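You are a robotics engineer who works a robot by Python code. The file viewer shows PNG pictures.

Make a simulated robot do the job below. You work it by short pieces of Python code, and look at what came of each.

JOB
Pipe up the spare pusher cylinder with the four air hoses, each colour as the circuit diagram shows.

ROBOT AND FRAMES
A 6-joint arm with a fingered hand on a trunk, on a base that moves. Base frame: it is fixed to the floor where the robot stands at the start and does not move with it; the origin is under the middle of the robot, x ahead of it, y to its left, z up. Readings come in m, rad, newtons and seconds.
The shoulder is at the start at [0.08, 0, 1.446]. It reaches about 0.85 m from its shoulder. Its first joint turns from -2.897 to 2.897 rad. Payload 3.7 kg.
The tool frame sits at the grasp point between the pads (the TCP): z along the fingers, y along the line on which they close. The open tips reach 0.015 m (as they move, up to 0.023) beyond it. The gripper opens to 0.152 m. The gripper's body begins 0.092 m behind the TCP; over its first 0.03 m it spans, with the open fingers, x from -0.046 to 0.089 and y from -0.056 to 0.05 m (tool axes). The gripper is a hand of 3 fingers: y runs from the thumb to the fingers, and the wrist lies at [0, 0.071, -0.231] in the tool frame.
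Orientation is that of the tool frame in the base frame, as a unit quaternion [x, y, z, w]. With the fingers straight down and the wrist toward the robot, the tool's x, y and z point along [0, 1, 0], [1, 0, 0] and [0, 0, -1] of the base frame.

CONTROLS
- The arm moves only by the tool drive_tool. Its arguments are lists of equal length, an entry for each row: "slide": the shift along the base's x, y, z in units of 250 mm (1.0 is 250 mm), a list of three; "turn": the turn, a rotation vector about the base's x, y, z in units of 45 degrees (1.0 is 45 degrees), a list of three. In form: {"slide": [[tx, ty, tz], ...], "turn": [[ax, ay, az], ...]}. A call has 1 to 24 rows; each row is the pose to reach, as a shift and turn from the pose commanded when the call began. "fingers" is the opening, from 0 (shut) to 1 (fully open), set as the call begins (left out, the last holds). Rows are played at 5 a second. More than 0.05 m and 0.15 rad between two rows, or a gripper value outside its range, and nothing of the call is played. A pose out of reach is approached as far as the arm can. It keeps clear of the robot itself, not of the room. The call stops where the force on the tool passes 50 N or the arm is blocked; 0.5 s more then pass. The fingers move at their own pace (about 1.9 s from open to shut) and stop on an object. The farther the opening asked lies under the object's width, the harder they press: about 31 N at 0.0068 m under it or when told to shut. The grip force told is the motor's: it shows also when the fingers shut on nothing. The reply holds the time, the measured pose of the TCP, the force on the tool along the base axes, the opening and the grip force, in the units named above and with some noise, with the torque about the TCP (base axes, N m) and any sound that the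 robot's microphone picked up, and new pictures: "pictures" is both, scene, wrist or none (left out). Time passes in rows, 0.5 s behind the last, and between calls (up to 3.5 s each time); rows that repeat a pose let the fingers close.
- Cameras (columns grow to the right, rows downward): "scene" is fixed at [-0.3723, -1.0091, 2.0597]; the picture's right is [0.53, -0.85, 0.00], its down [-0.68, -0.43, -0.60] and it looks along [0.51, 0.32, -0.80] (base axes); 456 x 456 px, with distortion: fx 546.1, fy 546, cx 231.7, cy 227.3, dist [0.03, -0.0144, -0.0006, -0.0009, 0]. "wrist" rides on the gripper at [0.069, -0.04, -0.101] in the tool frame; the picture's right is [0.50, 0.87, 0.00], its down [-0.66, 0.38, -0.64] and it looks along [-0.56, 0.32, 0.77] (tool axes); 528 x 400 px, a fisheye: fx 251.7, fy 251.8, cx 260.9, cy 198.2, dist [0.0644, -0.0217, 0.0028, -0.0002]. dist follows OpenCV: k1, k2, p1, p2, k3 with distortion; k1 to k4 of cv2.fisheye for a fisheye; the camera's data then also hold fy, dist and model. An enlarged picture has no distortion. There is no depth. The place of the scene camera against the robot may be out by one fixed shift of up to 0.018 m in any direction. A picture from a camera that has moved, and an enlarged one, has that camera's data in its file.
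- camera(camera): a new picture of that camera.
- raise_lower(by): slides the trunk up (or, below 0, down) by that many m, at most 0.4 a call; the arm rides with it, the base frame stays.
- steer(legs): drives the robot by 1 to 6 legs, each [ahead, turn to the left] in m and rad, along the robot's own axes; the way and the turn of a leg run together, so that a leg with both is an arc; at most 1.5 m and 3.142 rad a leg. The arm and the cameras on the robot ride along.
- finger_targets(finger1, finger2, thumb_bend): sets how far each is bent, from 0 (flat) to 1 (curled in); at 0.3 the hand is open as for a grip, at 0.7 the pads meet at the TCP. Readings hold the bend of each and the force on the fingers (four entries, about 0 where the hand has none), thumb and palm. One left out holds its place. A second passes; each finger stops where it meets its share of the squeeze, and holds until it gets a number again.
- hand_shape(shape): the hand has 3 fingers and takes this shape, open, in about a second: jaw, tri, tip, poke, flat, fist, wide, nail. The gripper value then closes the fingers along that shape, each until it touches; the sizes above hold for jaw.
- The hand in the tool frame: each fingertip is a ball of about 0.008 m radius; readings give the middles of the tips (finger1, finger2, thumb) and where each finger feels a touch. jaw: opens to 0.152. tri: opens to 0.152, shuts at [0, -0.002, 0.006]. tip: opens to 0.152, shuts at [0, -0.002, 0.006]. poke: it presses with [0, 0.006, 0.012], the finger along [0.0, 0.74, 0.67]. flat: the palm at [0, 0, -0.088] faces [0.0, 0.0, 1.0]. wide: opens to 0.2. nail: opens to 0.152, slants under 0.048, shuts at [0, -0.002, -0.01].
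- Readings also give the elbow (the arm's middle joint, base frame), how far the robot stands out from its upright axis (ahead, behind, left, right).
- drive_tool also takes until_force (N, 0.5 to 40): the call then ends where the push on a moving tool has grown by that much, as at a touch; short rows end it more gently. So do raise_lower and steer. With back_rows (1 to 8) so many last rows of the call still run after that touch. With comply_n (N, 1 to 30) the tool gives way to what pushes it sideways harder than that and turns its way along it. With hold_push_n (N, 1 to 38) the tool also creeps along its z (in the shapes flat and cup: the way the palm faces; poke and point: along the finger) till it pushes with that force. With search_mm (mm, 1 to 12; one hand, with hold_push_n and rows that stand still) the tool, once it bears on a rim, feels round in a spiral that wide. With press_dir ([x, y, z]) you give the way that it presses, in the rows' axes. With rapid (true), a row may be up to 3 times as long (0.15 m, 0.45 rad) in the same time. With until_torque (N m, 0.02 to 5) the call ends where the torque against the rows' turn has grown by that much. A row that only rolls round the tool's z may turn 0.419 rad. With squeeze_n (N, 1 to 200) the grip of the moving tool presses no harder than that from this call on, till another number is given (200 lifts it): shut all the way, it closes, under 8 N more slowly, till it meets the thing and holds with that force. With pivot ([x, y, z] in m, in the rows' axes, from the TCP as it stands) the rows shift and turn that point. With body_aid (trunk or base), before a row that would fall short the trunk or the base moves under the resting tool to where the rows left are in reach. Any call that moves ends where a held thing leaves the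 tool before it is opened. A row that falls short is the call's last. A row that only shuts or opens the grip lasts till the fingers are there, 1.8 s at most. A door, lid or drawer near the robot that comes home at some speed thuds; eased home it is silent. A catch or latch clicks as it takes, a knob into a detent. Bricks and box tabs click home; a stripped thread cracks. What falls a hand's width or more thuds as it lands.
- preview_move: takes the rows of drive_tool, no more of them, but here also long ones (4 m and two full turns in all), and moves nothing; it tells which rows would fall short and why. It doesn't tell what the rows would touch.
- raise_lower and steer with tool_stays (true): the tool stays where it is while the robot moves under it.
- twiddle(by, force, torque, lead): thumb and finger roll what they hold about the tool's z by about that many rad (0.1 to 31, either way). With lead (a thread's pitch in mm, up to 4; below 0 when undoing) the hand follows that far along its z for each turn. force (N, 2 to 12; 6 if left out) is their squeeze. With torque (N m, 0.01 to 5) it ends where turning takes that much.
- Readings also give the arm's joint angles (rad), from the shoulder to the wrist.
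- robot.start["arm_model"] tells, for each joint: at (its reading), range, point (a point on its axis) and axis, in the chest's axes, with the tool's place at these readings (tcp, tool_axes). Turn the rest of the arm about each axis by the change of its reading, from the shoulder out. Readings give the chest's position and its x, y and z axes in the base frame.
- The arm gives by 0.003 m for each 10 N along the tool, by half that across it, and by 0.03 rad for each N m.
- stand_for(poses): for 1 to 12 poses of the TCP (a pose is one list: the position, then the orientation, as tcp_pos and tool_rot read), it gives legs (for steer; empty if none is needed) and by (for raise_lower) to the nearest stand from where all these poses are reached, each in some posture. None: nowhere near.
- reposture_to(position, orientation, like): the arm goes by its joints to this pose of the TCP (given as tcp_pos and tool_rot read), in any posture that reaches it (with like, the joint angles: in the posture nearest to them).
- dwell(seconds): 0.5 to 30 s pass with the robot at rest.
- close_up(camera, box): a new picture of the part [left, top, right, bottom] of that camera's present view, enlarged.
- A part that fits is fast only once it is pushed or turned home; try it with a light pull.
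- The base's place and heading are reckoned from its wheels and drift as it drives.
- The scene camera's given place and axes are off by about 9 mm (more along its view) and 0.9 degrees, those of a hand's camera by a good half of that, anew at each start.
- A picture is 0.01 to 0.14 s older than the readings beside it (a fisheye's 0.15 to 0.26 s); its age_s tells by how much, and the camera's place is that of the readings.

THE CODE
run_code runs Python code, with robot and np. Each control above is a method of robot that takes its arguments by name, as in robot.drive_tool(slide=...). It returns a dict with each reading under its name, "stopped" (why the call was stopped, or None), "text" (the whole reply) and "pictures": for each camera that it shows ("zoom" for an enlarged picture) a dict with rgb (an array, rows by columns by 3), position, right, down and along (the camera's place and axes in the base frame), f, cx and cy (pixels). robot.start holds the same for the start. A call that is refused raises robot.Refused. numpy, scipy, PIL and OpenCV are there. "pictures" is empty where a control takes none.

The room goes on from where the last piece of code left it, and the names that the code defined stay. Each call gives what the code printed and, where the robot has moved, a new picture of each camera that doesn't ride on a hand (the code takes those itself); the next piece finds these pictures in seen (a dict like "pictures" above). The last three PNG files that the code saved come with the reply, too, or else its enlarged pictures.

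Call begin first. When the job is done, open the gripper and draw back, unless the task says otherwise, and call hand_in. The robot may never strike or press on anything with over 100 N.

Request:
begin()

```text
The code runs in /workdir/runs/start0.
time: 0.0
tcp_pos: [0.5368, 0.0328, 0.923]
tool_rot: [0.707, 0.707, 0.0, 0.0]
ft_force: [0.6, 0.5, -0.1]
ft_torque: [0.01, 0.0, -0.01]
opening: 0.1517
gripper_force: 0.1
shape: jaw
bend: [0.3, 0.3, 0.3]
finger forces: [0.0, 0.0, 0.0, 0.0, 0.1, 0.1]
fingertips: [[0.0729, 0.0417, 0.0064], [-0.0732, 0.0417, 0.006], [-0.0004, -0.0843, 0.0062]]
joint angles: [-0.063, 0.876, 0.0, 0.438, 0.044, -2.011, 0.066]
elbow: [0.3639, 0.0196, 1.251]
trunk travel left (down, up): [-0.806, 0.034]
robot x, y, heading: [0.0026, 0.0005, -0.001]
stands out: [0.66, 0.268, 0.304, 0.304]
chest position: [-0.0004, -0.0013, 1.4459]
chest axes: [[1.0, 0.0, 0.0], [0.0, 1.0, 0.0], [0.0, 0.0, 1.0]]
at 0 s; pictures: scene
```

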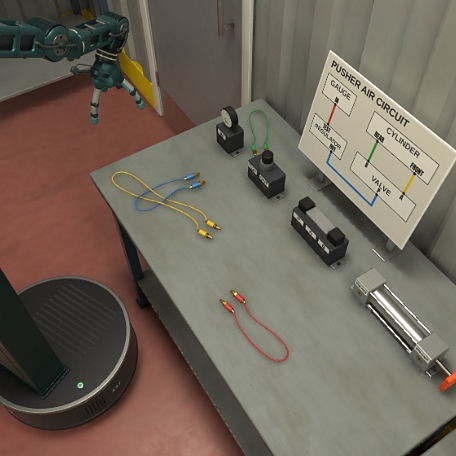

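```python
import numpy as np
from PIL import Image
print(robot.start.keys())
print(robot.start['arm_model'])
for k,v in robot.start['pictures'].items():
    print(k,{a:b for a,b in v.items() if a!='rgb'})
r=robot.close_up(camera='scene',box=[290,40,456,260])
r=robot.close_up(camera='scene',box=[200,90,360,280])
r=robot.camera(camera='wrist')
print({a:b for a,b in r['pictures']['wrist'].items() if a!='rgb'})
```

```text
dict_keys(['stopped', 'text', 'time', 'tcp_pos', 'tool_rot', 'ft_force', 'ft_torque', 'opening', 'gripper_force', 'shape', 'bend', 'finger forces', 'fingertips', 'joint angles', 'elbow', 'trunk travel left (down, up)', 'robot x, y, heading', 'stands out', 'chest position', 'chest axes', 'pictures', 'arm_model'])
{'at': [-0.06231, 0.87563, 0.0, 0.43773, 0.04433, -2.0101, 0.06667], 'range': [[-2.86234, 2.86234], [-1.15192, 2.16421], [0.0, 0.0], [0.03491, 2.56563], [-2.86234, 2.86234], [-2.00713, 0.95993], [-3.00197, 3.00197]], 'point': [[0.0799, 0.0, 0.0983], [0.0799, 0.0, 0.0001], [0.1584, 0.0049, -0.0655], [0.3639, 0.0177, -0.1916], [0.4358, 0.0222, -0.2469], [0.6076, 0.0329, -0.2922], [0.5626, 0.0329, -0.3458]], 'axis': [[0.0, 0.0, -1.0], [0.0623, -0.9981, 0.0], [0.0, 0.0, 0.0], [0.0623, -0.9981, 0.0], [0.9651, 0.0603, -0.2547], [0.051, -0.9978, -0.0429], [-0.6428, 0.0001, -0.7661]], 'slides': [False, False, False, False, False, False, False], 'tcp': [0.5369, 0.033, -0.5228], 'tool_axes': [[0.0001, 1.0, 0.0], [1.0, -0.0001, 0.0], [0.0, 0.0, -1.0]]}
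scene {'position': array([-0.3723, -1.0091,  2.0597]), 'right': array([ 0.5327, -0.8463,  0.    ]), 'down': array([-0.676 , -0.4255, -0.6016]), 'along': array([ 0.5092,  0.3205, -0.7988]), 'f': 546.1, 'cx': 231.7, 'cy': 227.3, 'fy': 546.0, 'dist': array([ 0.03  , -0.0144, -0.0006, -0.0009,  0.    ]), 'model': 'radial', 'age_s': 0.141}
wrist {'position': array([0.4971, 0.1033, 1.0246]), 'right': array([0.867 , 0.4984, 0.0017]), 'down': array([ 0.3805, -0.6641,  0.6435]), 'along': array([ 0.3218, -0.5573, -0.7654]), 'f': 251.7, 'cx': 260.9, 'cy': 198.2, 'fy': 251.8, 'dist': array([ 0.0644, -0.0217,  0.0028, -0.0002]), 'model': 'fisheye', 'age_s': 0.238}
{'position': array([0.4971, 0.1033, 1.0246]), 'right': array([0.867 , 0.4984, 0.0017]), 'down': array([ 0.3805, -0.6641,  0.6435]), 'along': array([ 0.3218, -0.5573, -0.7654]), 'f': 251.7, 'cx': 260.9, 'cy': 198.2, 'fy': 251.8, 'dist': array([ 0.0644, -0.0217,  0.0028, -0.0002]), 'model': 'fisheye', 'age_s': 0.238}
at 0 s; pictures: 002_zoom.png, 003_zoom.png
```

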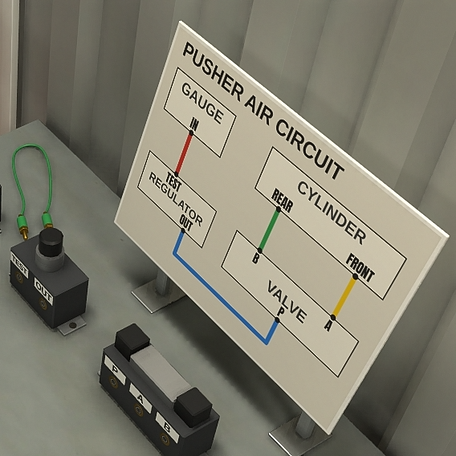

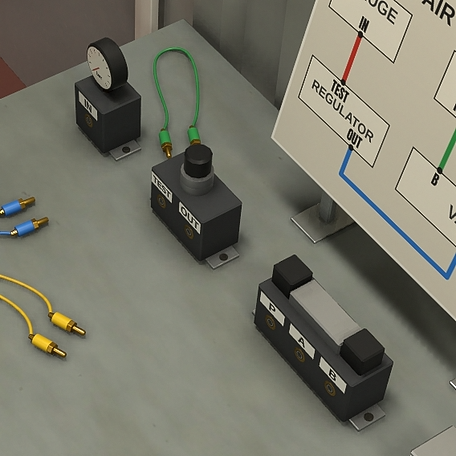

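```python
import cv2, os
def save(img,name,scale=1):
    im=Image.fromarray(np.asarray(img).astype(np.uint8))
    if scale!=1: im=im.resize((int(im.width*scale),int(im.height*scale)),Image.LANCZOS)
    im.save(name)
r=robot.close_up(camera='scene',box=[336,260,456,400]); zc=r['pictures']['zoom']; save(zc['rgb'],'a.png',1.6)
r=robot.close_up(camera='scene',box=[100,140,230,260]); zh=r['pictures']['zoom']; save(zh['rgb'],'b.png',1.6)
r=robot.camera(camera='wrist'); save(r['pictures']['wrist']['rgb'],'c.png',1.6)
print({a:b for a,b in zc.items() if a!='rgb'})
```

```text
{'position': array([-0.3723, -1.0091,  2.0597]), 'right': array([ 0.5327, -0.8463,  0.    ]), 'down': array([-0.676 , -0.4255, -0.6016]), 'along': array([ 0.5092,  0.3205, -0.7988]), 'f': 1783.8, 'cx': -297.5, 'cy': -106.7, 'age_s': 0.141}
at 0 s; pictures: a.png, b.png, c.png
```

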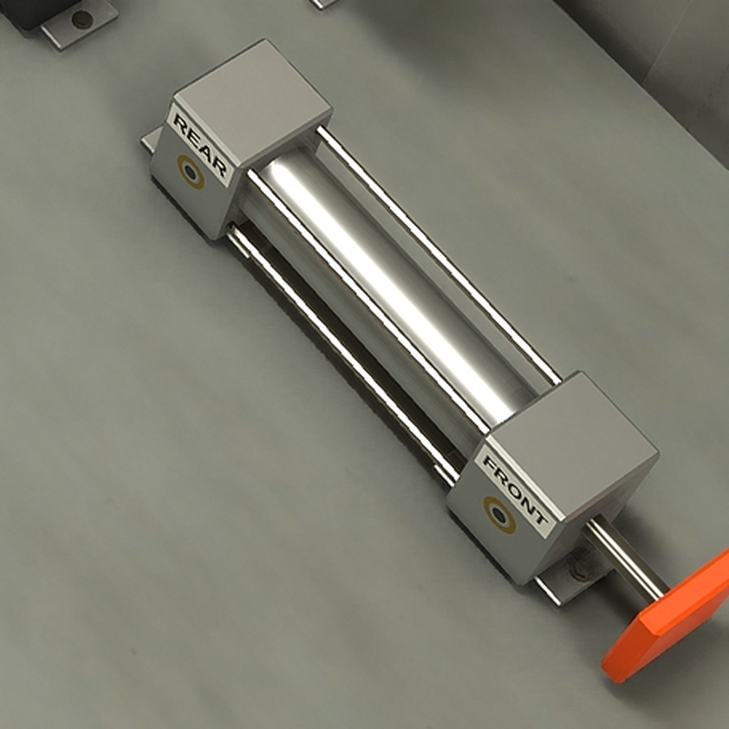

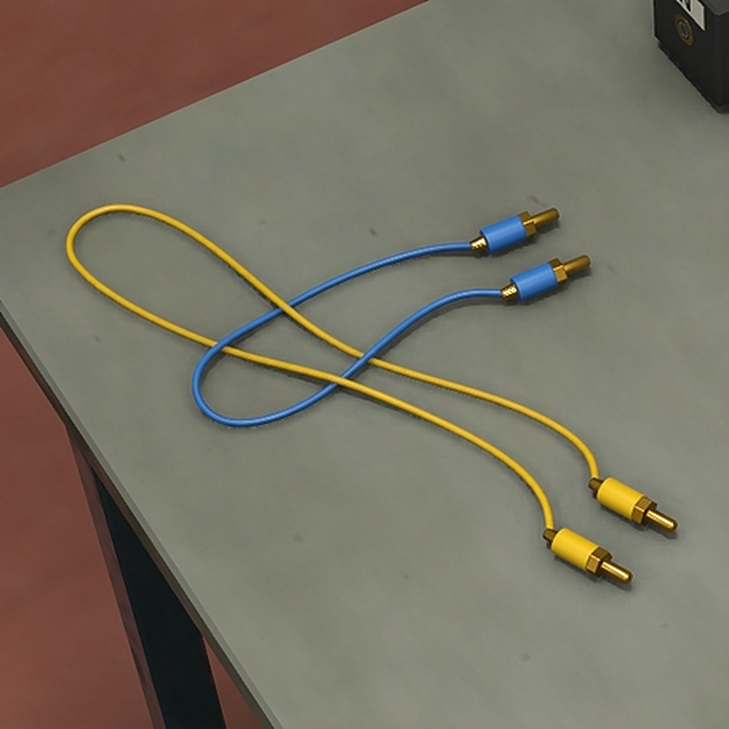

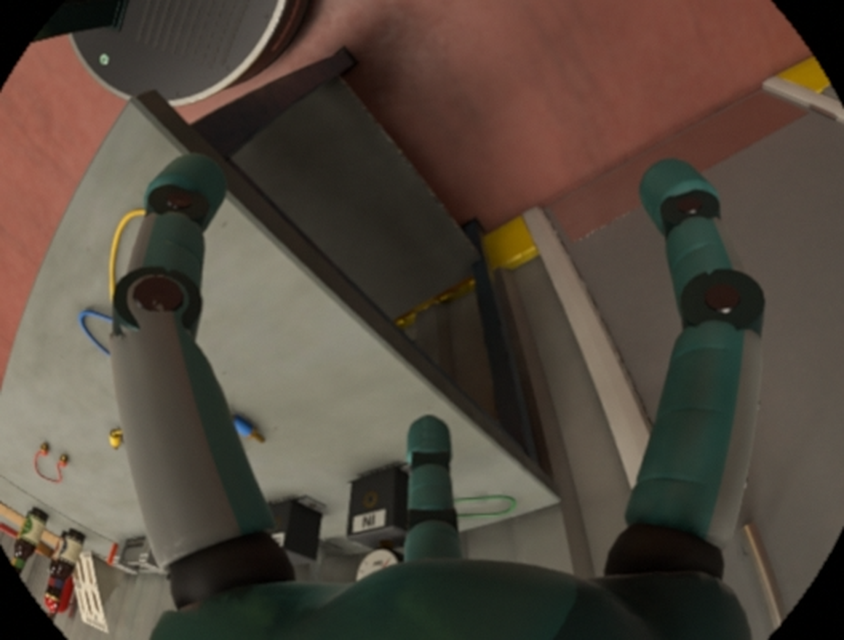

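```python
from scipy.spatial.transform import Rotation as Rot
from scipy.optimize import least_squares
np.set_printoptions(precision=4,suppress=True,linewidth=150)
def camR(c): return np.array([c['right'],c['down'],c['along']],float).T
def ray(c,u,v):
    f=c['f']; fy=c.get('fy',f); K=np.array([[f,0,c['cx']],[0,fy,c['cy']],[0,0,1.]])
    m=c.get('model',None)
    if m=='fisheye':
        x=(u-c['cx'])/f; y=(v-c['cy'])/fy; td=np.hypot(x,y); k=c['dist']; t=td
        for i in range(30):
            g=t*(1+k[0]*t**2+k[1]*t**4+k[2]*t**6+k[3]*t**8)-td
            t-=g/(1+3*k[0]*t**2+5*k[1]*t**4+7*k[2]*t**6+9*k[3]*t**8)
        d=np.array([np.sin(t)*x/max(td,1e-9),np.sin(t)*y/max(td,1e-9),np.cos(t)])
    elif m=='radial':
        p=cv2.undistortPoints(np.array([[[u,v]]],float),K,np.array(c['dist'],float))[0,0]; d=np.array([p[0],p[1],1])
    else: d=np.array([(u-c['cx'])/f,(v-c['cy'])/fy,1])
    d=camR(c)@d
    return np.array(c['position'],float),d/np.linalg.norm(d)
def proj(c,P):
    p=np.linalg.solve(camR(c),np.array(P,float)-c['position']); f=c['f']; fy=c.get('fy',f); m=c.get('model',None)
    if m=='fisheye':
        r=np.hypot(p[0],p[1]); t=np.arctan2(r,p[2]); k=c['dist']; td=t*(1+k[0]*t**2+k[1]*t**4+k[2]*t**6+k[3]*t**8)
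        return np.array([c['cx']+f*td*p[0]/r,c['cy']+fy*td*p[1]/r])
    if m=='radial':
        K=np.array([[f,0,c['cx']],[0,fy,c['cy']],[0,0,1.]])
        return cv2.projectPoints(p[None],np.zeros(3),np.zeros(3),K,np.array(c['dist'],float))[0][0,0]
    return np.array([c['cx']+f*p[0]/p[2],c['cy']+fy*p[1]/p[2]])
def onz(c,u,v,z):
    o,d=ray(c,u,v); return o+d*(z-o[2])/d[2]
def tri(rays):
    A=np.zeros((3,3));b=np.zeros(3)
    for o,d in rays:
        M=np.eye(3)-np.outer(d,d);A+=M;b+=M@o
    P=np.linalg.solve(A,b)
    return P,[float(np.round(np.linalg.norm(np.cross(P-o,d)),4)) for o,d in rays]
S0=robot.start['pictures']['scene']; W0=r['pictures']['wrist']
print(tri([ray(S0,90.5,174),ray(W0,135/1.6,97/1.6)]))
print(tri([ray(S0,262,99),ray(W0,559/1.6,499/1.6)]))
print(tri([ray(zh,588/1.6,262/1.6),ray(W0,263/1.6,440/1.6)]))
print(tri([ray(zh,557/1.6,214/1.6),ray(W0,263/1.6,440/1.6)]))
```

```text
(array([ 0.3679, -0.0068,  0.7937]), [0.013, 0.013])
(array([ 0.977 , -0.2861,  0.7788]), [0.0061, 0.0061])
(array([ 0.5416, -0.3307,  0.7816]), [0.0056, 0.0056])
(array([ 0.5435, -0.3059,  0.7988]), [0.0107, 0.0107])
at 0 s; pictures: none, as the robot has not moved
```

```python
Z=0.78
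for n,(u,v,dz) in dict(corner=(90.5,174,0),back=(262,99,0),front2=(272,455,0),gaugeIN=(222,140,.03),TEST=(253,174,.03),OUT=(263,185,.03),P=(299,224,.03),A=(311,237,.03),B=(323,250,.03),REAR=(358,292,.03),FRONT=(419,359,.03),
   red1=(227,305,.007),red2=(238,296,.007),redloop=(285,360,0),blue1=(190,177,.007),blue2=(196,186,.007),y1=(211,224,.007),y2=(203,234,.007),g1=(253,147,.007),g2=(265,146,.007),gl=(258,110,0),bfoot1=(318,182,0),bfoot2=(388,252,0)).items():
    print(n,onz(S0,u,v,Z+dz))
r=robot.close_up(camera='scene',box=[205,270,305,370]); zr=r['pictures']['zoom']; save(zr['rgb'],'a.png',1.6)
r=robot.close_up(camera='scene',box=[210,95,300,200]); zg=r['pictures']['zoom']; save(zg['rgb'],'b.png',1.6)
r=robot.close_up(camera='scene',box=[280,190,360,275]); zv=r['pictures']['zoom']; save(zv['rgb'],'c.png',1.6)
```

```text
corner [ 0.3843 -0.0063  0.78  ]
back [ 0.9843 -0.2826  0.78  ]
front2 [-0.0457 -0.9097  0.78  ]
gaugeIN [ 0.7085 -0.2916  0.81  ]
TEST [ 0.634  -0.4535  0.81  ]
OUT [ 0.6114 -0.5025  0.81  ]
P [ 0.5375 -0.6653  0.81  ]
A [ 0.5147 -0.7157  0.81  ]
B [ 0.4926 -0.7643  0.81  ]
REAR [ 0.4209 -0.9019  0.81  ]
FRONT [ 0.3282 -1.1032  0.81  ]
red1 [ 0.2155 -0.6245  0.787 ]
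red2 [ 0.254  -0.6348  0.787 ]
redloop [ 0.1655 -0.8267  0.78  ]
blue1 [ 0.5364 -0.2828  0.787 ]
blue2 [ 0.5155 -0.3199  0.787 ]
y1 [ 0.4169 -0.4407  0.787 ]
y2 [ 0.3743 -0.4412  0.787 ]
g1 [ 0.7551 -0.382   0.787 ]
g2 [ 0.78  -0.413  0.787]
gl [ 0.9266 -0.3002  0.78  ]
bfoot1 [ 0.7373 -0.6296  0.78  ]
bfoot2 [ 0.6051 -0.917   0.78  ]
at 0 s; pictures: a.png, b.png, c.png
```

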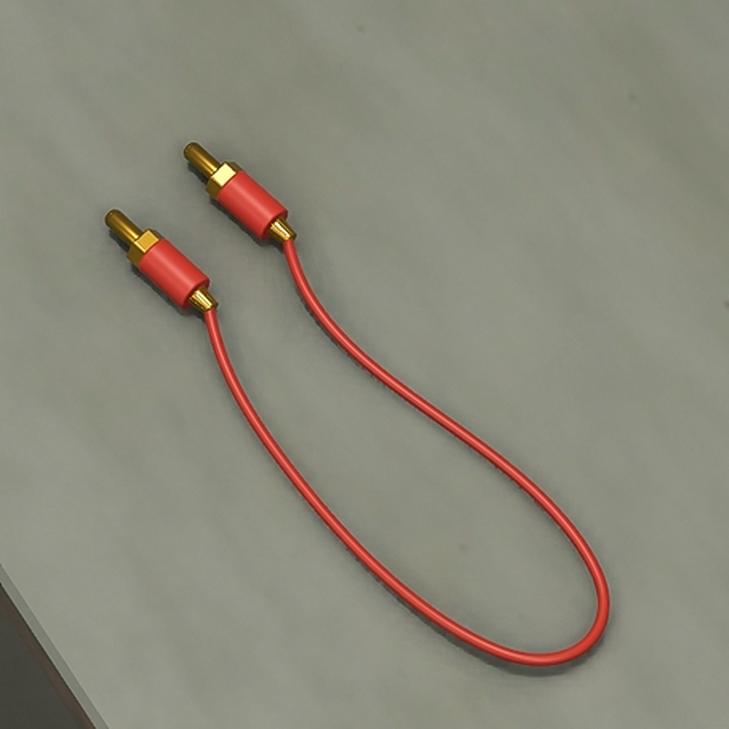

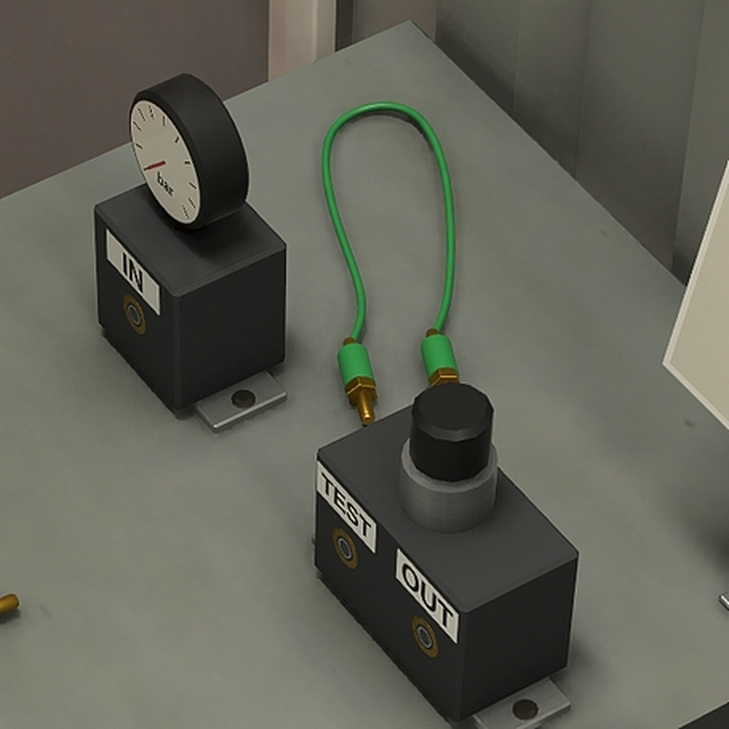

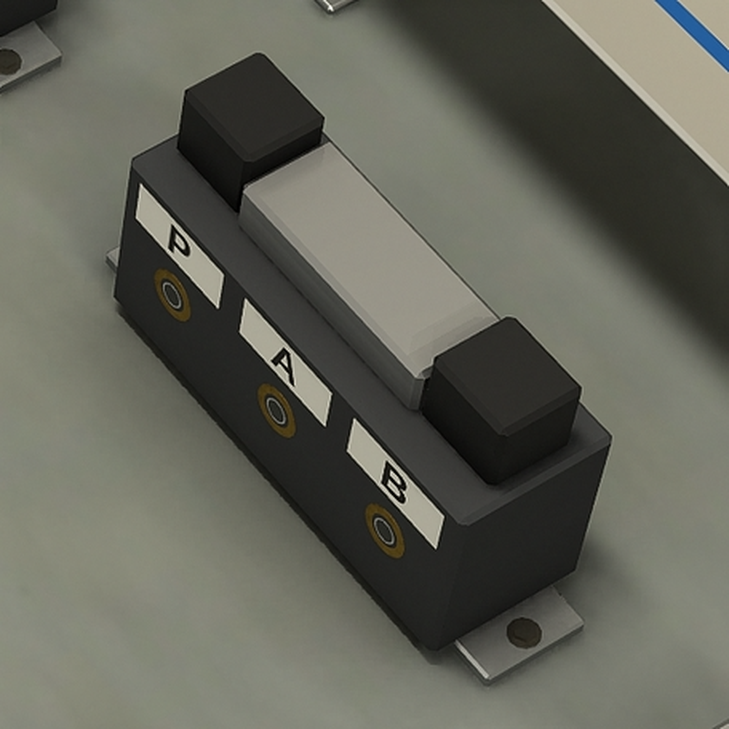

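```python
import time
def hold(n=1,**k): return robot.drive_tool(slide=[[0,0,0]]*n,turn=[[0,0,0]]*n,**k)
for sh in ['jaw','tip','nail']:
    r=robot.hand_shape(shape=sh)
    print(sh,r['opening'],r['bend'],r['fingertips'])
    for f in [0.3,0.2,0.1,0.0]:
        r=hold(3,fingers=f)
        print(' ',f,r['opening'],r['bend'],r['fingertips'])
        if f==0.1:
            z=robot.close_up(camera='scene',box=[65,25,165,125])['pictures']['zoom']['rgb']
            w=robot.camera(camera='wrist')['pictures']['wrist']['rgb']
            im=np.zeros((456,456+528,3),np.uint8); im[:,:456]=z; im[:400,456:]=w; save(im,sh+'.png',1.3)
print(r['text'])
```

```text
jaw 0.1517 [0.3, 0.3, 0.3] [[0.0729, 0.0417, 0.0064], [-0.0732, 0.0417, 0.006], [-0.0004, -0.0843, 0.0062]]
  0.3 0.0449 [0.59, 0.59, 0.58] [[0.0264, 0.0147, 0.0059], [-0.0256, 0.0162, 0.006], [-0.0002, -0.0309, 0.0051]]
  0.2 0.029 [0.62, 0.62, 0.63] [[0.0199, 0.0111, 0.0059], [-0.0199, 0.0102, 0.0057], [-0.0009, -0.023, 0.0069]]
  0.1 0.0149 [0.67, 0.67, 0.66] [[0.0114, 0.0068, 0.0049], [-0.0124, 0.0066, 0.0051], [0.0001, -0.0146, 0.0062]]
  0.0 0.0 [0.71, 0.71, 0.7] [[0.005, 0.003, 0.0042], [-0.0049, 0.0022, 0.0049], [0.0, -0.0056, 0.0059]]
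tip 0.143 [0.33, 0.33, 0.32] [[0.0668, 0.0389, 0.0083], [-0.0671, 0.039, 0.0091], [0.0001, -0.0801, 0.0085]]
  0.3 0.0438 [0.58, 0.58, 0.58] [[0.0264, 0.0152, 0.006], [-0.0271, 0.0148, 0.0058], [0.0004, -0.0317, 0.0058]]
  0.2 0.0307 [0.62, 0.62, 0.62] [[0.0203, 0.0108, 0.0064], [-0.0201, 0.0116, 0.0058], [0.0004, -0.0241, 0.0061]]
  0.1 0.0144 [0.67, 0.67, 0.66] [[0.0133, 0.0081, 0.0057], [-0.013, 0.0082, 0.0063], [0.0005, -0.016, 0.0066]]
  0.0 0.0 [0.71, 0.71, 0.7] [[0.005, 0.0031, 0.006], [-0.0053, 0.0025, 0.0062], [0.0002, -0.0072, 0.006]]
nail 0.1428 [0.32, 0.32, 0.32] [[0.0689, 0.0399, 0.0083], [-0.0692, 0.0401, 0.0078], [-0.0004, -0.0796, 0.009]]
  0.3 0.0476 [0.63, 0.63, 0.49] [[0.0267, 0.0159, -0.0098], [-0.0264, 0.0157, -0.0098], [0.0001, -0.0311, -0.0102]]
  0.2 0.0286 [0.68, 0.68, 0.53] [[0.0201, 0.0104, -0.0108], [-0.0205, 0.011, -0.0108], [-0.0008, -0.0236, -0.0102]]
  0.1 0.0147 [0.72, 0.72, 0.58] [[0.0124, 0.0078, -0.0098], [-0.013, 0.0079, -0.0102], [0.0, -0.0159, -0.0098]]
  0.0 0.0001 [0.76, 0.76, 0.89] [[0.0064, 0.0033, -0.0099], [-0.0057, 0.0033, -0.0099], [-0.0006, -0.0061, -0.0095]]
time: 22.9
tcp_pos: [0.5368, 0.0328, 0.9231]
tool_rot: [0.707, 0.707, 0.0, 0.0]
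ft_force: [0.1, -0.1, -0.3]
mean force: [0.02, -0.05, 0.04]
ft_torque: [-0.02, 0.01, 0.0]
opening: 0.0001
gripper_force: 30.8
shape: nail
bend: [0.76, 0.76, 0.89]
finger forces: [0.0, 0.1, 0.0, 0.0, 0.0, 0.0]
fingertips: [[0.0064, 0.0033, -0.0099], [-0.0057, 0.0033, -0.0099], [-0.0006, -0.0061, -0.0095]]
joint angles: [-0.063, 0.876, 0.0, 0.438, 0.044, -2.011, 0.066]
elbow: [0.3639, 0.0196, 1.251]
joints allow a turn about the tool's z of: [2.967, -2.967]
trunk travel left (down, up): [-0.806, 0.034]
robot x, y, heading: [0.0026, 0.0005, -0.001]
stands out: [0.66, 0.268, 0.304, 0.304]
chest position: [-0.0004, -0.0013, 1.4459]
chest axes: [[1.0, 0.0, -0.0001], [0.0, 1.0, 0.0], [0.0001, 0.0, 1.0]]
at 23 s; pictures: scene, jaw.png, tip.png, nail.png
```

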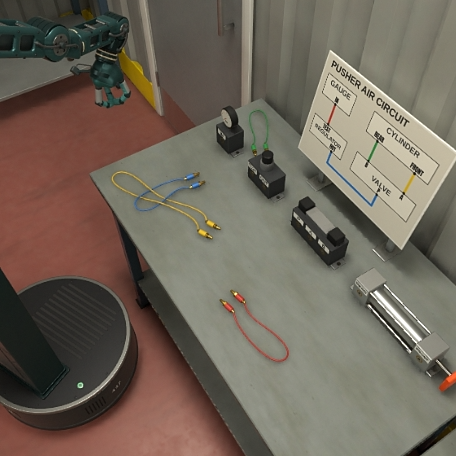

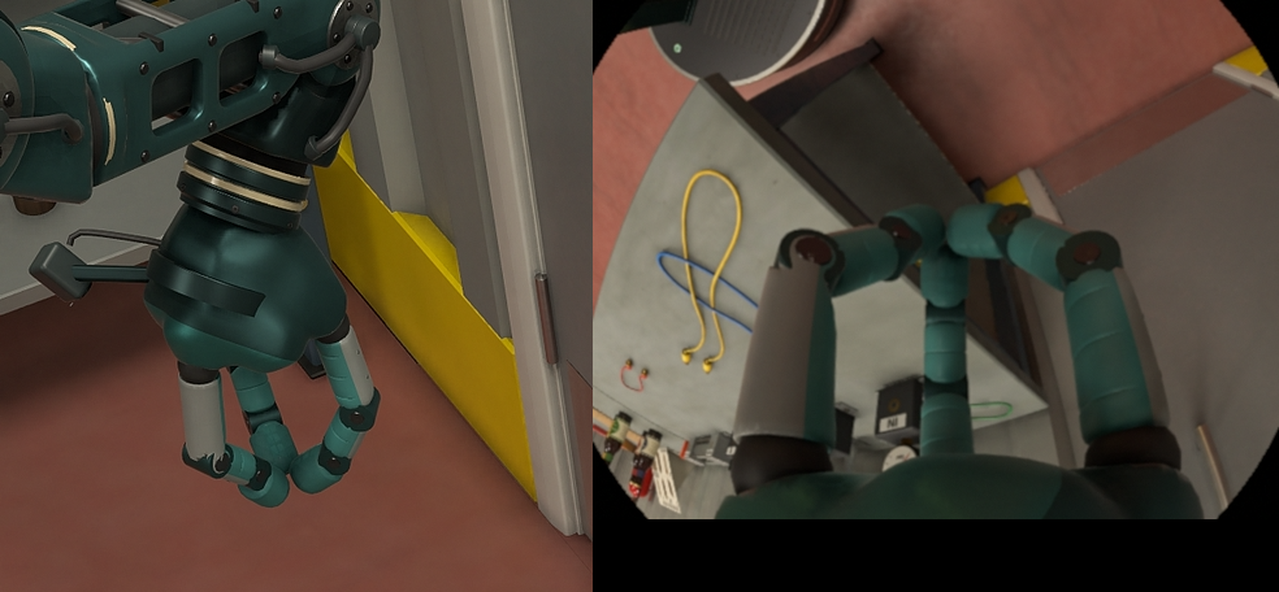

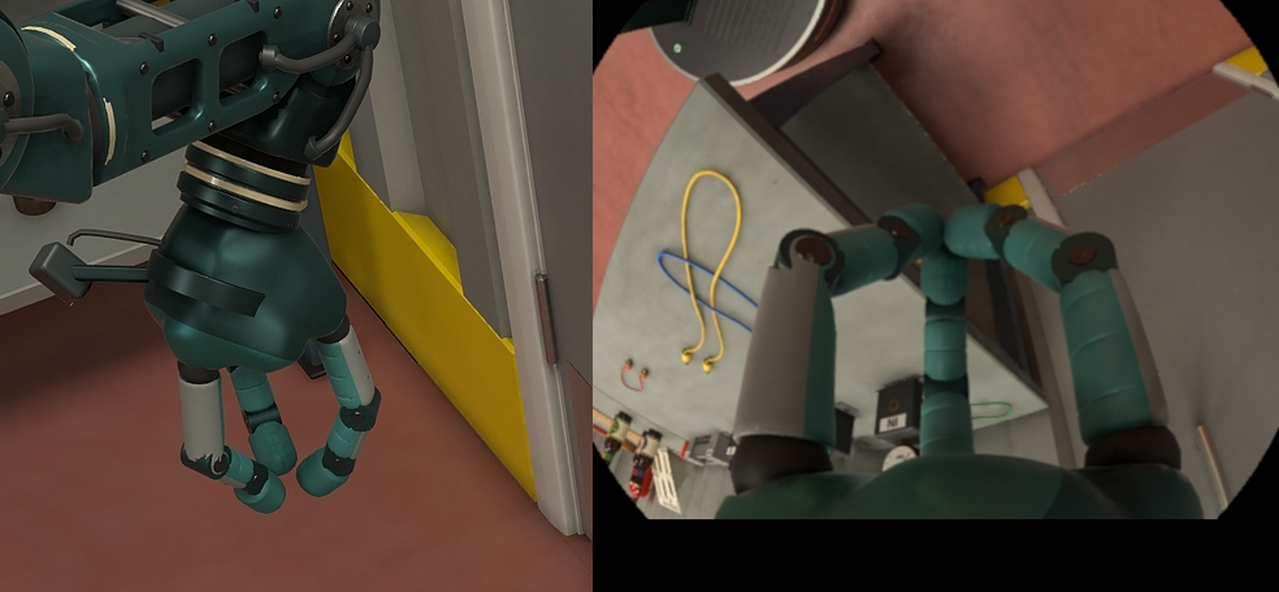

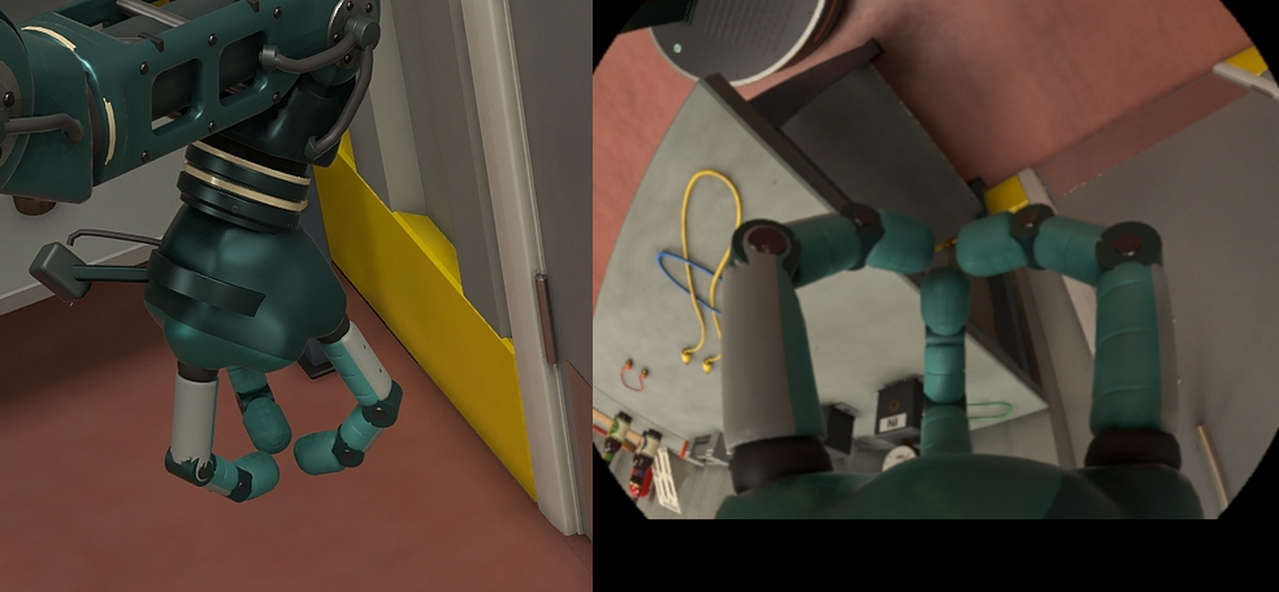

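```python
r=robot.hand_shape(shape='jaw')
ims=[]
for b in [0.0,0.1,0.2,0.4,0.5,0.6,0.7,0.8,0.9,1.0]:
    r=robot.finger_targets(thumb_bend=b)
    r=robot.dwell(seconds=0.6)
    print(b,r['bend'],r['fingertips'][2])
    if b in (0.0,0.7,0.8,0.9,1.0,0.5):
        ims.append(robot.close_up(camera='scene',box=[65,35,165,135])['pictures']['zoom']['rgb'])
save(np.vstack([np.hstack(ims[:3]),np.hstack(ims[3:])]),'a.png')
r=robot.finger_targets(thumb_bend=0.3)
for b in [0.5,0.6,0.7,0.75,0.8,0.9,1.0,0.3]:
    r=robot.finger_targets(finger1=b)
    r=robot.dwell(seconds=0.6)
    print(b,r['bend'],r['fingertips'][0])
```

```text
0.0 [0.3, 0.3, 0.02] [-0.0004, -0.116, -0.015]
0.1 [0.3, 0.3, 0.11] [0.0, -0.1061, -0.0071]
0.2 [0.3, 0.3, 0.16] [-0.0003, -0.0964, 0.0002]
0.4 [0.3, 0.3, 0.36] [-0.0006, -0.0637, 0.0057]
0.5 [0.3, 0.3, 0.42] [0.0003, -0.0453, 0.0071]
0.6 [0.3, 0.3, 0.6] [0.0001, -0.0262, 0.0057]
0.7 [0.3, 0.3, 0.7] [-0.0001, -0.0088, 0.006]
0.8 [0.3, 0.3, 0.8] [0.0003, 0.0089, -0.0066]
0.9 [0.3, 0.3, 0.94] [0.0, 0.0217, -0.0248]
1.0 [0.3, 0.3, 1.0] [0.0002, 0.0294, -0.0416]
0.5 [0.5, 0.3, 0.32] [0.0395, 0.0231, 0.0063]
0.6 [0.6, 0.3, 0.31] [0.0243, 0.0137, 0.0064]
0.7 [0.7, 0.3, 0.31] [0.0059, 0.0039, 0.0064]
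0.75 [0.75, 0.3, 0.31] [-0.0013, -0.0001, -0.0012]
0.8 [0.8, 0.3, 0.31] [-0.0064, -0.0038, -0.0092]
0.9 [0.9, 0.3, 0.31] [-0.0164, -0.0089, -0.0275]
1.0 [1.0, 0.3, 0.31] [-0.0187, -0.0105, -0.0473]
0.3 [0.45, 0.3, 0.31] [0.0479, 0.0278, 0.0057]
at 55 s; pictures: scene, a.png
```

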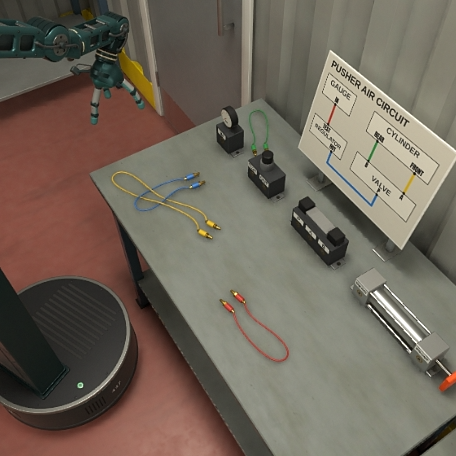

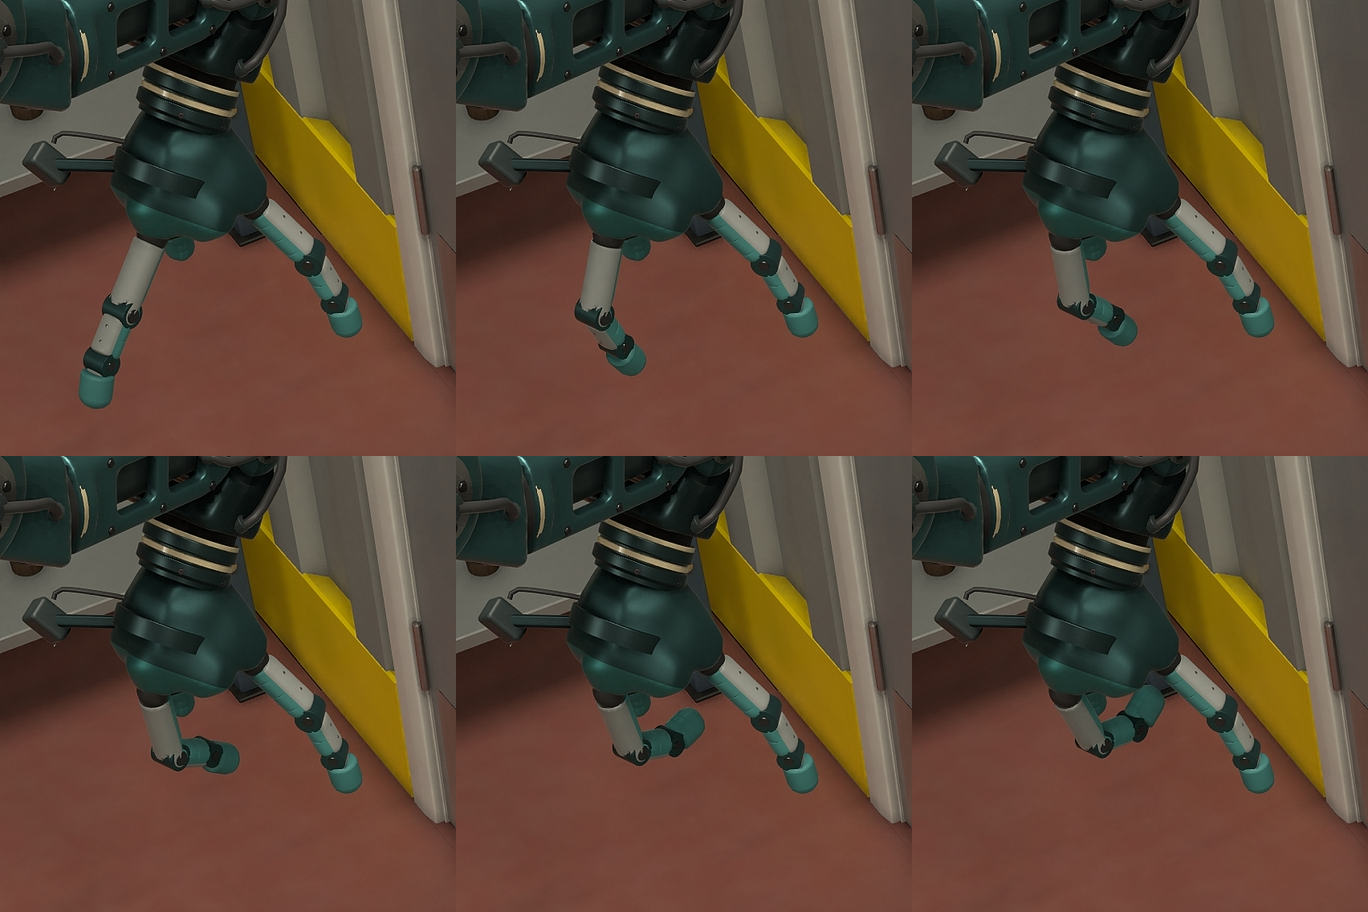

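```python
AM=robot.start['arm_model']
AT=np.array(AM['at']); RNG=np.array(AM['range']); PT=np.array(AM['point']); AX=np.array(AM['axis']); JI=[0,1,3,4,5,6]
R0=np.array(AM['tool_axes']).T; R0=Rot.from_matrix(R0).as_matrix(); P0=np.array(AM['tcp'])
def fk(q,pts=False):
    R=np.eye(3);t=np.zeros(3);out=[]
    for i in JI:
        out.append(R@PT[i]+t)
        Ri=Rot.from_rotvec(AX[i]/np.linalg.norm(AX[i])*(q[i]-AT[i])).as_matrix()
        t=t+R@(PT[i]-Ri@PT[i]); R=R@Ri
    if pts: return R@P0+t,R@R0,out
    return R@P0+t,R@R0
def ik(p,R,chest,heading,q0):
    Rz=Rot.from_euler('z',heading).as_matrix()
    pl=Rz.T@(p-chest); Rl=Rz.T@R
    def f(x):
        q=np.zeros(7);q[JI]=x;a,b=fk(q)
        return np.r_[a-pl,0.2*Rot.from_matrix(b@Rl.T).as_rotvec()]
    x0=np.clip(np.array(q0)[JI],RNG[JI,0]+1e-3,RNG[JI,1]-1e-3)
    s=least_squares(f,x0,bounds=(RNG[JI,0],RNG[JI,1]),max_nfev=60)
    q=np.zeros(7);q[JI]=s.x
    return q,np.linalg.norm(s.fun)
TH=np.radians(-25.2)
def EU(): return np.array([np.cos(TH),np.sin(TH),0])
def EV(): return np.array([-np.sin(TH),np.cos(TH),0])
EZ=np.array([0,0,1.])
def T2B(u,v,z): return EU()*u+EV()*v+EZ*z
def B2T(p): return np.array([p@EU(),p@EV(),p[2]])
def gripR(yaw,tilt,az,roll=0):
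    # yaw: pin direction in table frame (deg); tilt: wrist leaning back (deg); az: azimuth of the pin in the tool xy plane (deg)
    a=TH+np.radians(yaw); F=np.array([np.cos(a),np.sin(a),0]); t=np.radians(tilt)
    z=F*np.sin(t)-EZ*np.cos(t); f=F*np.cos(t)+EZ*np.sin(t); s=np.cross(z,f)
    c,sn=np.cos(np.radians(az)),np.sin(np.radians(az))
    x=f*c-s*sn; y=f*sn+s*c
    return Rot.from_rotvec(F*np.radians(roll)).as_matrix()@np.array([x,y,z]).T
# plug directions
def plugdir(c,tip,rear,s=1.6,z=0.788):
    a=B2T(onz(c,tip[0]/s,tip[1]/s,z)); b=B2T(onz(c,rear[0]/s,rear[1]/s,z)); d=a-b
    return (a+b)/2,round(np.degrees(np.arctan2(d[1],d[0])),1),round(np.linalg.norm(d),4)
print('red',plugdir(zr,(109,212),(212,308)),plugdir(zr,(188,146),(290,238)))
print('blue',plugdir(zh,(559,213),(471,246)),plugdir(zh,(590,261),(502,293)))
print('yel',plugdir(zh,(677,527),(591,483)),plugdir(zh,(632,579),(546,535)))
print('green',plugdir(zg,(368,424),(349,340)))
seeds=[[0,0.9,0,1.0,0,-1.0,2.8],[0,0.9,0,1.0,0,-1.0,-2.8],[0,0.9,0,1.0,0,-1.0,0],[0,0.9,0,1.0,1.2,-1.0,1.5],[0,0.9,0,1.0,-1.2,-1.0,-1.5],[0,0.9,0,1.0,1.2,-1.0,-1.5],[0,0.9,0,1.0,-1.2,-1.0,1.5]]
def sols(p,R,bu,bv,hz,hd=0):
    out=[]
    for s in seeds:
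        q,e=ik(p,R,T2B(bu,bv,hz),TH+np.radians(hd),s)
        if e<1e-3 and not any(np.abs(q-o).max()<0.05 for o in out): out.append(q)
    return out
for az,tilt in [(-30,32),(-90,25)]:
    for nm,(u,v,z,yaw) in dict(IN=(.745,.036,.81,0),P=(.745,-.375,.81,0),red=(.46,-.47,.788,85),blue=(.61,-.03,.788,-10),yel=(.55,-.23,.788,-70)).items():
        for hz in [1.2,1.35]:
            print(az,nm,hz,[np.round(q,2) for q in sols(T2B(u,v,z),gripR(yaw,tilt,az),0.03,-0.22,hz)])
```

```text
red (array([ 0.4596, -0.475 ,  0.788 ]), np.float64(101.1), np.float64(0.0541)) (array([ 0.4987, -0.4668,  0.788 ]), np.float64(101.3), np.float64(0.0533))
blue (array([ 0.6124, -0.0278,  0.788 ]), np.float64(-5.3), np.float64(0.054)) (array([ 0.6091, -0.0675,  0.788 ]), np.float64(-6.4), np.float64(0.053))
yel (array([ 0.5675, -0.2281,  0.788 ]), np.float64(-65.0), np.float64(0.0536)) (array([ 0.5306, -0.2443,  0.788 ]), np.float64(-64.5), np.float64(0.053))
green (array([ 0.8407, -0.0385,  0.788 ]), np.float64(-114.8), np.float64(0.0556))
-30 IN 1.2 [array([-0.38,  0.74,  0.  ,  1.01,  0.4 , -0.75,  2.14]), array([-0.38,  0.74,  0.  ,  1.01, -2.75,  0.75, -1.  ])]
-30 IN 1.35 []
-30 P 1.2 [array([ 0.42,  0.78,  0.  ,  0.94,  0.97, -1.25,  1.39])]
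-30 P 1.35 []
-30 red 1.2 []
-30 red 1.35 []
-30 blue 1.2 [array([-0.43,  0.27,  0.  ,  1.76,  0.09, -0.96,  2.5 ])]
-30 blue 1.35 [array([-0.43,  0.25,  0.  ,  1.22,  0.18, -0.4 ,  2.38])]
-30 yel 1.2 [array([-0.33,  0.2 ,  0.  ,  1.86, -0.77, -1.29, -2.92])]
-30 yel 1.35 [array([-0.33,  0.17,  0.  ,  1.33, -0.99, -0.92, -2.44]), array([-0.33,  0.16,  0.  ,  1.33,  2.15,  0.92,  0.71])]
-90 IN 1.2 [array([-0.5 ,  0.82,  0.  ,  0.86, -0.7 , -0.73, -2.36]), array([-0.5 ,  0.82,  0.  ,  0.86,  2.44,  0.73,  0.78])]
-90 IN 1.35 []
-90 P 1.2 [array([ 0.32,  0.66,  0.  ,  1.19,  0.41, -0.78,  2.7 ])]
-90 P 1.35 []
-90 red 1.2 []
-90 red 1.35 []
-90 blue 1.2 [array([-0.57,  0.36,  0.  ,  1.64, -0.75, -1.12, -2.38])]
-90 blue 1.35 [array([-0.57,  0.36,  0.  ,  1.06, -1.1 , -0.76, -1.82]), array([-0.57,  0.36,  0.  ,  1.06,  2.04,  0.76,  1.33])]
-90 yel 1.2 [array([-0.35,  0.37,  0.  ,  1.61, -1.17, -1.74, -1.95])]
-90 yel 1.35 [array([-0.35,  0.38,  0.  ,  1.03, -1.14, -1.5 , -1.42])]
at 55 s; pictures: none, as the robot has not moved
```

```python
z=robot.close_up(camera='scene',box=[125,180,175,230])['pictures']['zoom']; save(z['rgb'],'a.png',1.8)
r=robot.hand_shape(shape='jaw')
print(r['text'])
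```

```text
time: 55.7
tcp_pos: [0.5368, 0.0328, 0.9231]
tool_rot: [0.707, 0.707, 0.0, 0.0]
ft_force: [-0.7, 0.8, 0.6]
ft_torque: [0.01, -0.02, 0.0]
opening: 0.1502
gripper_force: 0.1
shape: jaw
bend: [0.3, 0.3, 0.31]
finger forces: [0.0, 0.1, 0.0, 0.0, 0.0, 0.0]
fingertips: [[0.0718, 0.0418, 0.006], [-0.0729, 0.042, 0.0053], [0.0001, -0.084, 0.0062]]
joint angles: [-0.063, 0.876, 0.0, 0.438, 0.044, -2.011, 0.066]
elbow: [0.3639, 0.0196, 1.251]
trunk travel left (down, up): [-0.806, 0.034]
robot x, y, heading: [0.0026, 0.0005, -0.001]
stands out: [0.66, 0.268, 0.304, 0.304]
chest position: [-0.0004, -0.0013, 1.4459]
chest axes: [[1.0, 0.0, -0.0001], [0.0, 1.0, 0.0], [0.0001, 0.0, 1.0]]
at 56 s; pictures: scene, a.png
```

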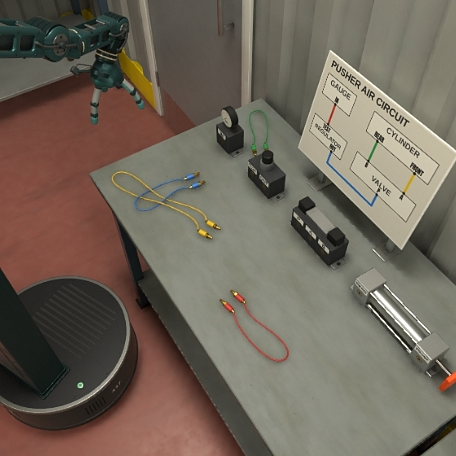

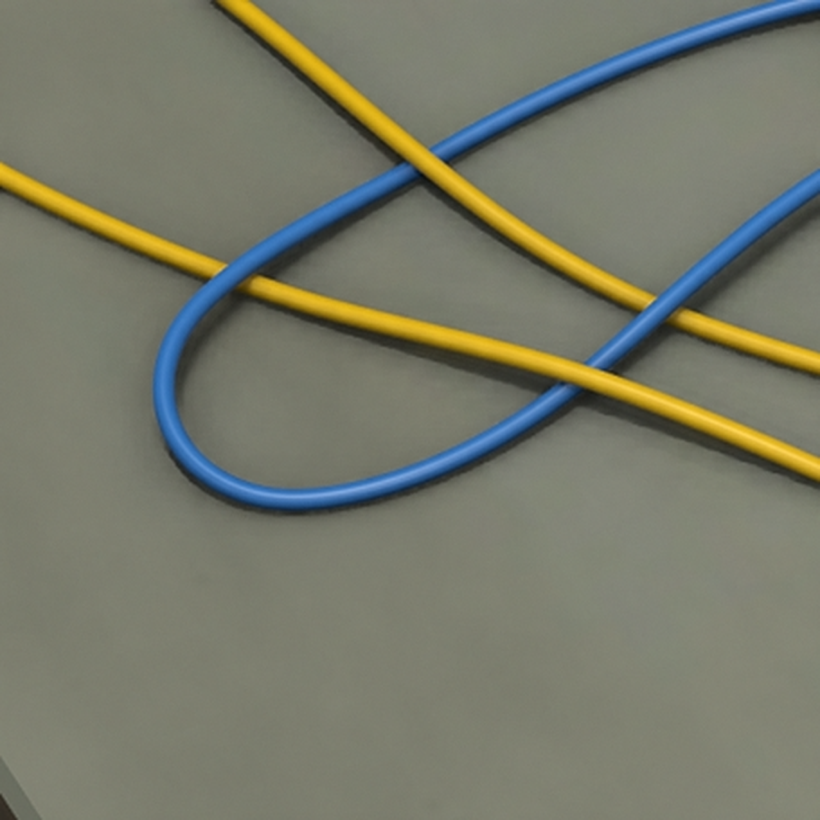

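```python
ST={}
def upd(r):
    if 'tcp_pos' in r: ST.update({k:v for k,v in r.items() if k!='pictures'})
    return r
def state(): return upd(robot.dwell(seconds=0.5))
def curP(): return np.array(ST['tcp_pos'],float)
def curR(): return Rot.from_quat(ST['tool_rot']).as_matrix()
def curq(): return np.array(ST['joint angles'],float)
def chest(): 
    ax=np.array(ST['chest axes']); return np.array(ST['chest position'],float),np.arctan2(ax[0][1],ax[0][0])
def brief(r=None):
    r=r or ST
    print('t',r['time'],'tcpT',B2T(np.array(r['tcp_pos'])),'F',r.get('mean force',r['ft_force']),'q',r['joint angles'],'stop',r['stopped'],'chestz',r['chest position'][2])
    for l in r['text'].split('\n'):
        if not l.split(':')[0] in ('time','tcp_pos','tool_rot','ft_force','mean force','ft_torque','opening','gripper_force','shape','bend','finger forces','fingertips','joint angles','elbow','trunk travel left (down, up)','robot x, y, heading','stands out','chest position','chest axes',"joints allow a turn about the tool's z of"): print('   >>',l)
def hand(r=None):
    r=r or ST; print('bend',r['bend'],'ff',r['finger forces'],'tips',r['fingertips'],'gf',r['gripper_force'])
def repost(p,R,like=None):
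    k=dict(position=[float(x) for x in p],orientation=[float(x) for x in Rot.from_matrix(R).as_quat()])
    if like is not None: k['like']=[float(x) for x in like]
    return upd(robot.reposture_to(**k))
state()
p=np.array([0.5,0.0,1.08]); R=gripR(25.2,30,-30)
c,h=chest()
q,e=ik(p,R,c,h,[0,0.36,0,1.2,0.1,-0.6,2.4]); print(q,e)
r=repost(p,R,q); brief(); print(r['text'])
```

```text
[ 0.2145  0.09    0.      2.2313  0.755  -1.5276  1.9983] 1.9563108682262155e-11
t 59.6 tcpT [0.4522 0.213  1.0806] F [-0.07, 0.02, 0.23] q [0.222, 0.093, 0.0, 2.232, 0.759, -1.536, 2.0] stop None chestz 1.4459
time: 59.6
tcp_pos: [0.4999, 0.0002, 1.0806]
tool_rot: [0.934, -0.25, 0.248, -0.066]
ft_force: [1.1, -0.2, -0.5]
ft_torque: [-0.02, 0.0, 0.0]
opening: 0.1502
gripper_force: 0.1
shape: jaw
bend: [0.3, 0.3, 0.31]
finger forces: [0.0, 0.0, 0.0, 0.1, 0.1, 0.0]
fingertips: [[0.0718, 0.0418, 0.006], [-0.0729, 0.042, 0.0053], [0.0001, -0.084, 0.0062]]
joint angles: [0.222, 0.093, 0.0, 2.232, 0.759, -1.536, 2.0]
elbow: [0.1472, -0.0177, 1.1091]
trunk travel left (down, up): [-0.806, 0.034]
robot x, y, heading: [0.0026, 0.0005, -0.001]
stands out: [0.553, 0.268, 0.304, 0.304]
chest position: [-0.0005, -0.0013, 1.4459]
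chest axes: [[1.0, 0.0, 0.0], [0.0, 1.0, 0.0], [0.0, 0.0, 1.0]]
at 60 s; pictures: scene
```

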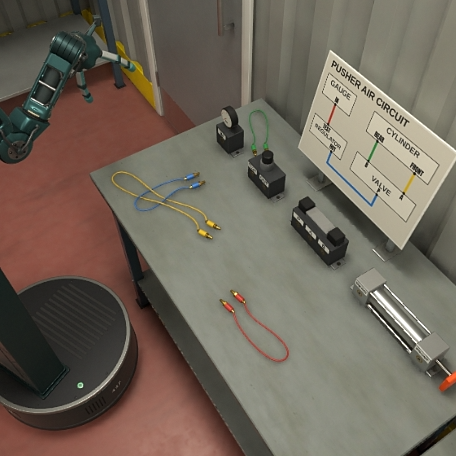

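```python
r=upd(robot.steer(legs=[[0,np.radians(-108)],[0.2,0],[0,np.radians(108-25.2)]])); brief(); print(r['robot x, y, heading'],B2T(np.array(r['chest position'])))
z=robot.close_up(camera='scene',box=[0,240,216,456])['pictures']['zoom']; save(z['rgb'],'a.png',1.5)
w=robot.camera(camera='wrist')['pictures']['wrist']; save(w['rgb'],'b.png',1.5)
```

```text
t 69.3 tcpT [ 0.5239 -0.1994  1.0801] F [-0.07, 0.02, 0.23] q [0.22, 0.091, 0.0, 2.231, 0.761, -1.532, 1.991] stop None chestz 1.4448
[-0.066, -0.1899, -0.449] [ 0.0227 -0.1955  1.4448]
at 69 s; pictures: scene, a.png, b.png
```

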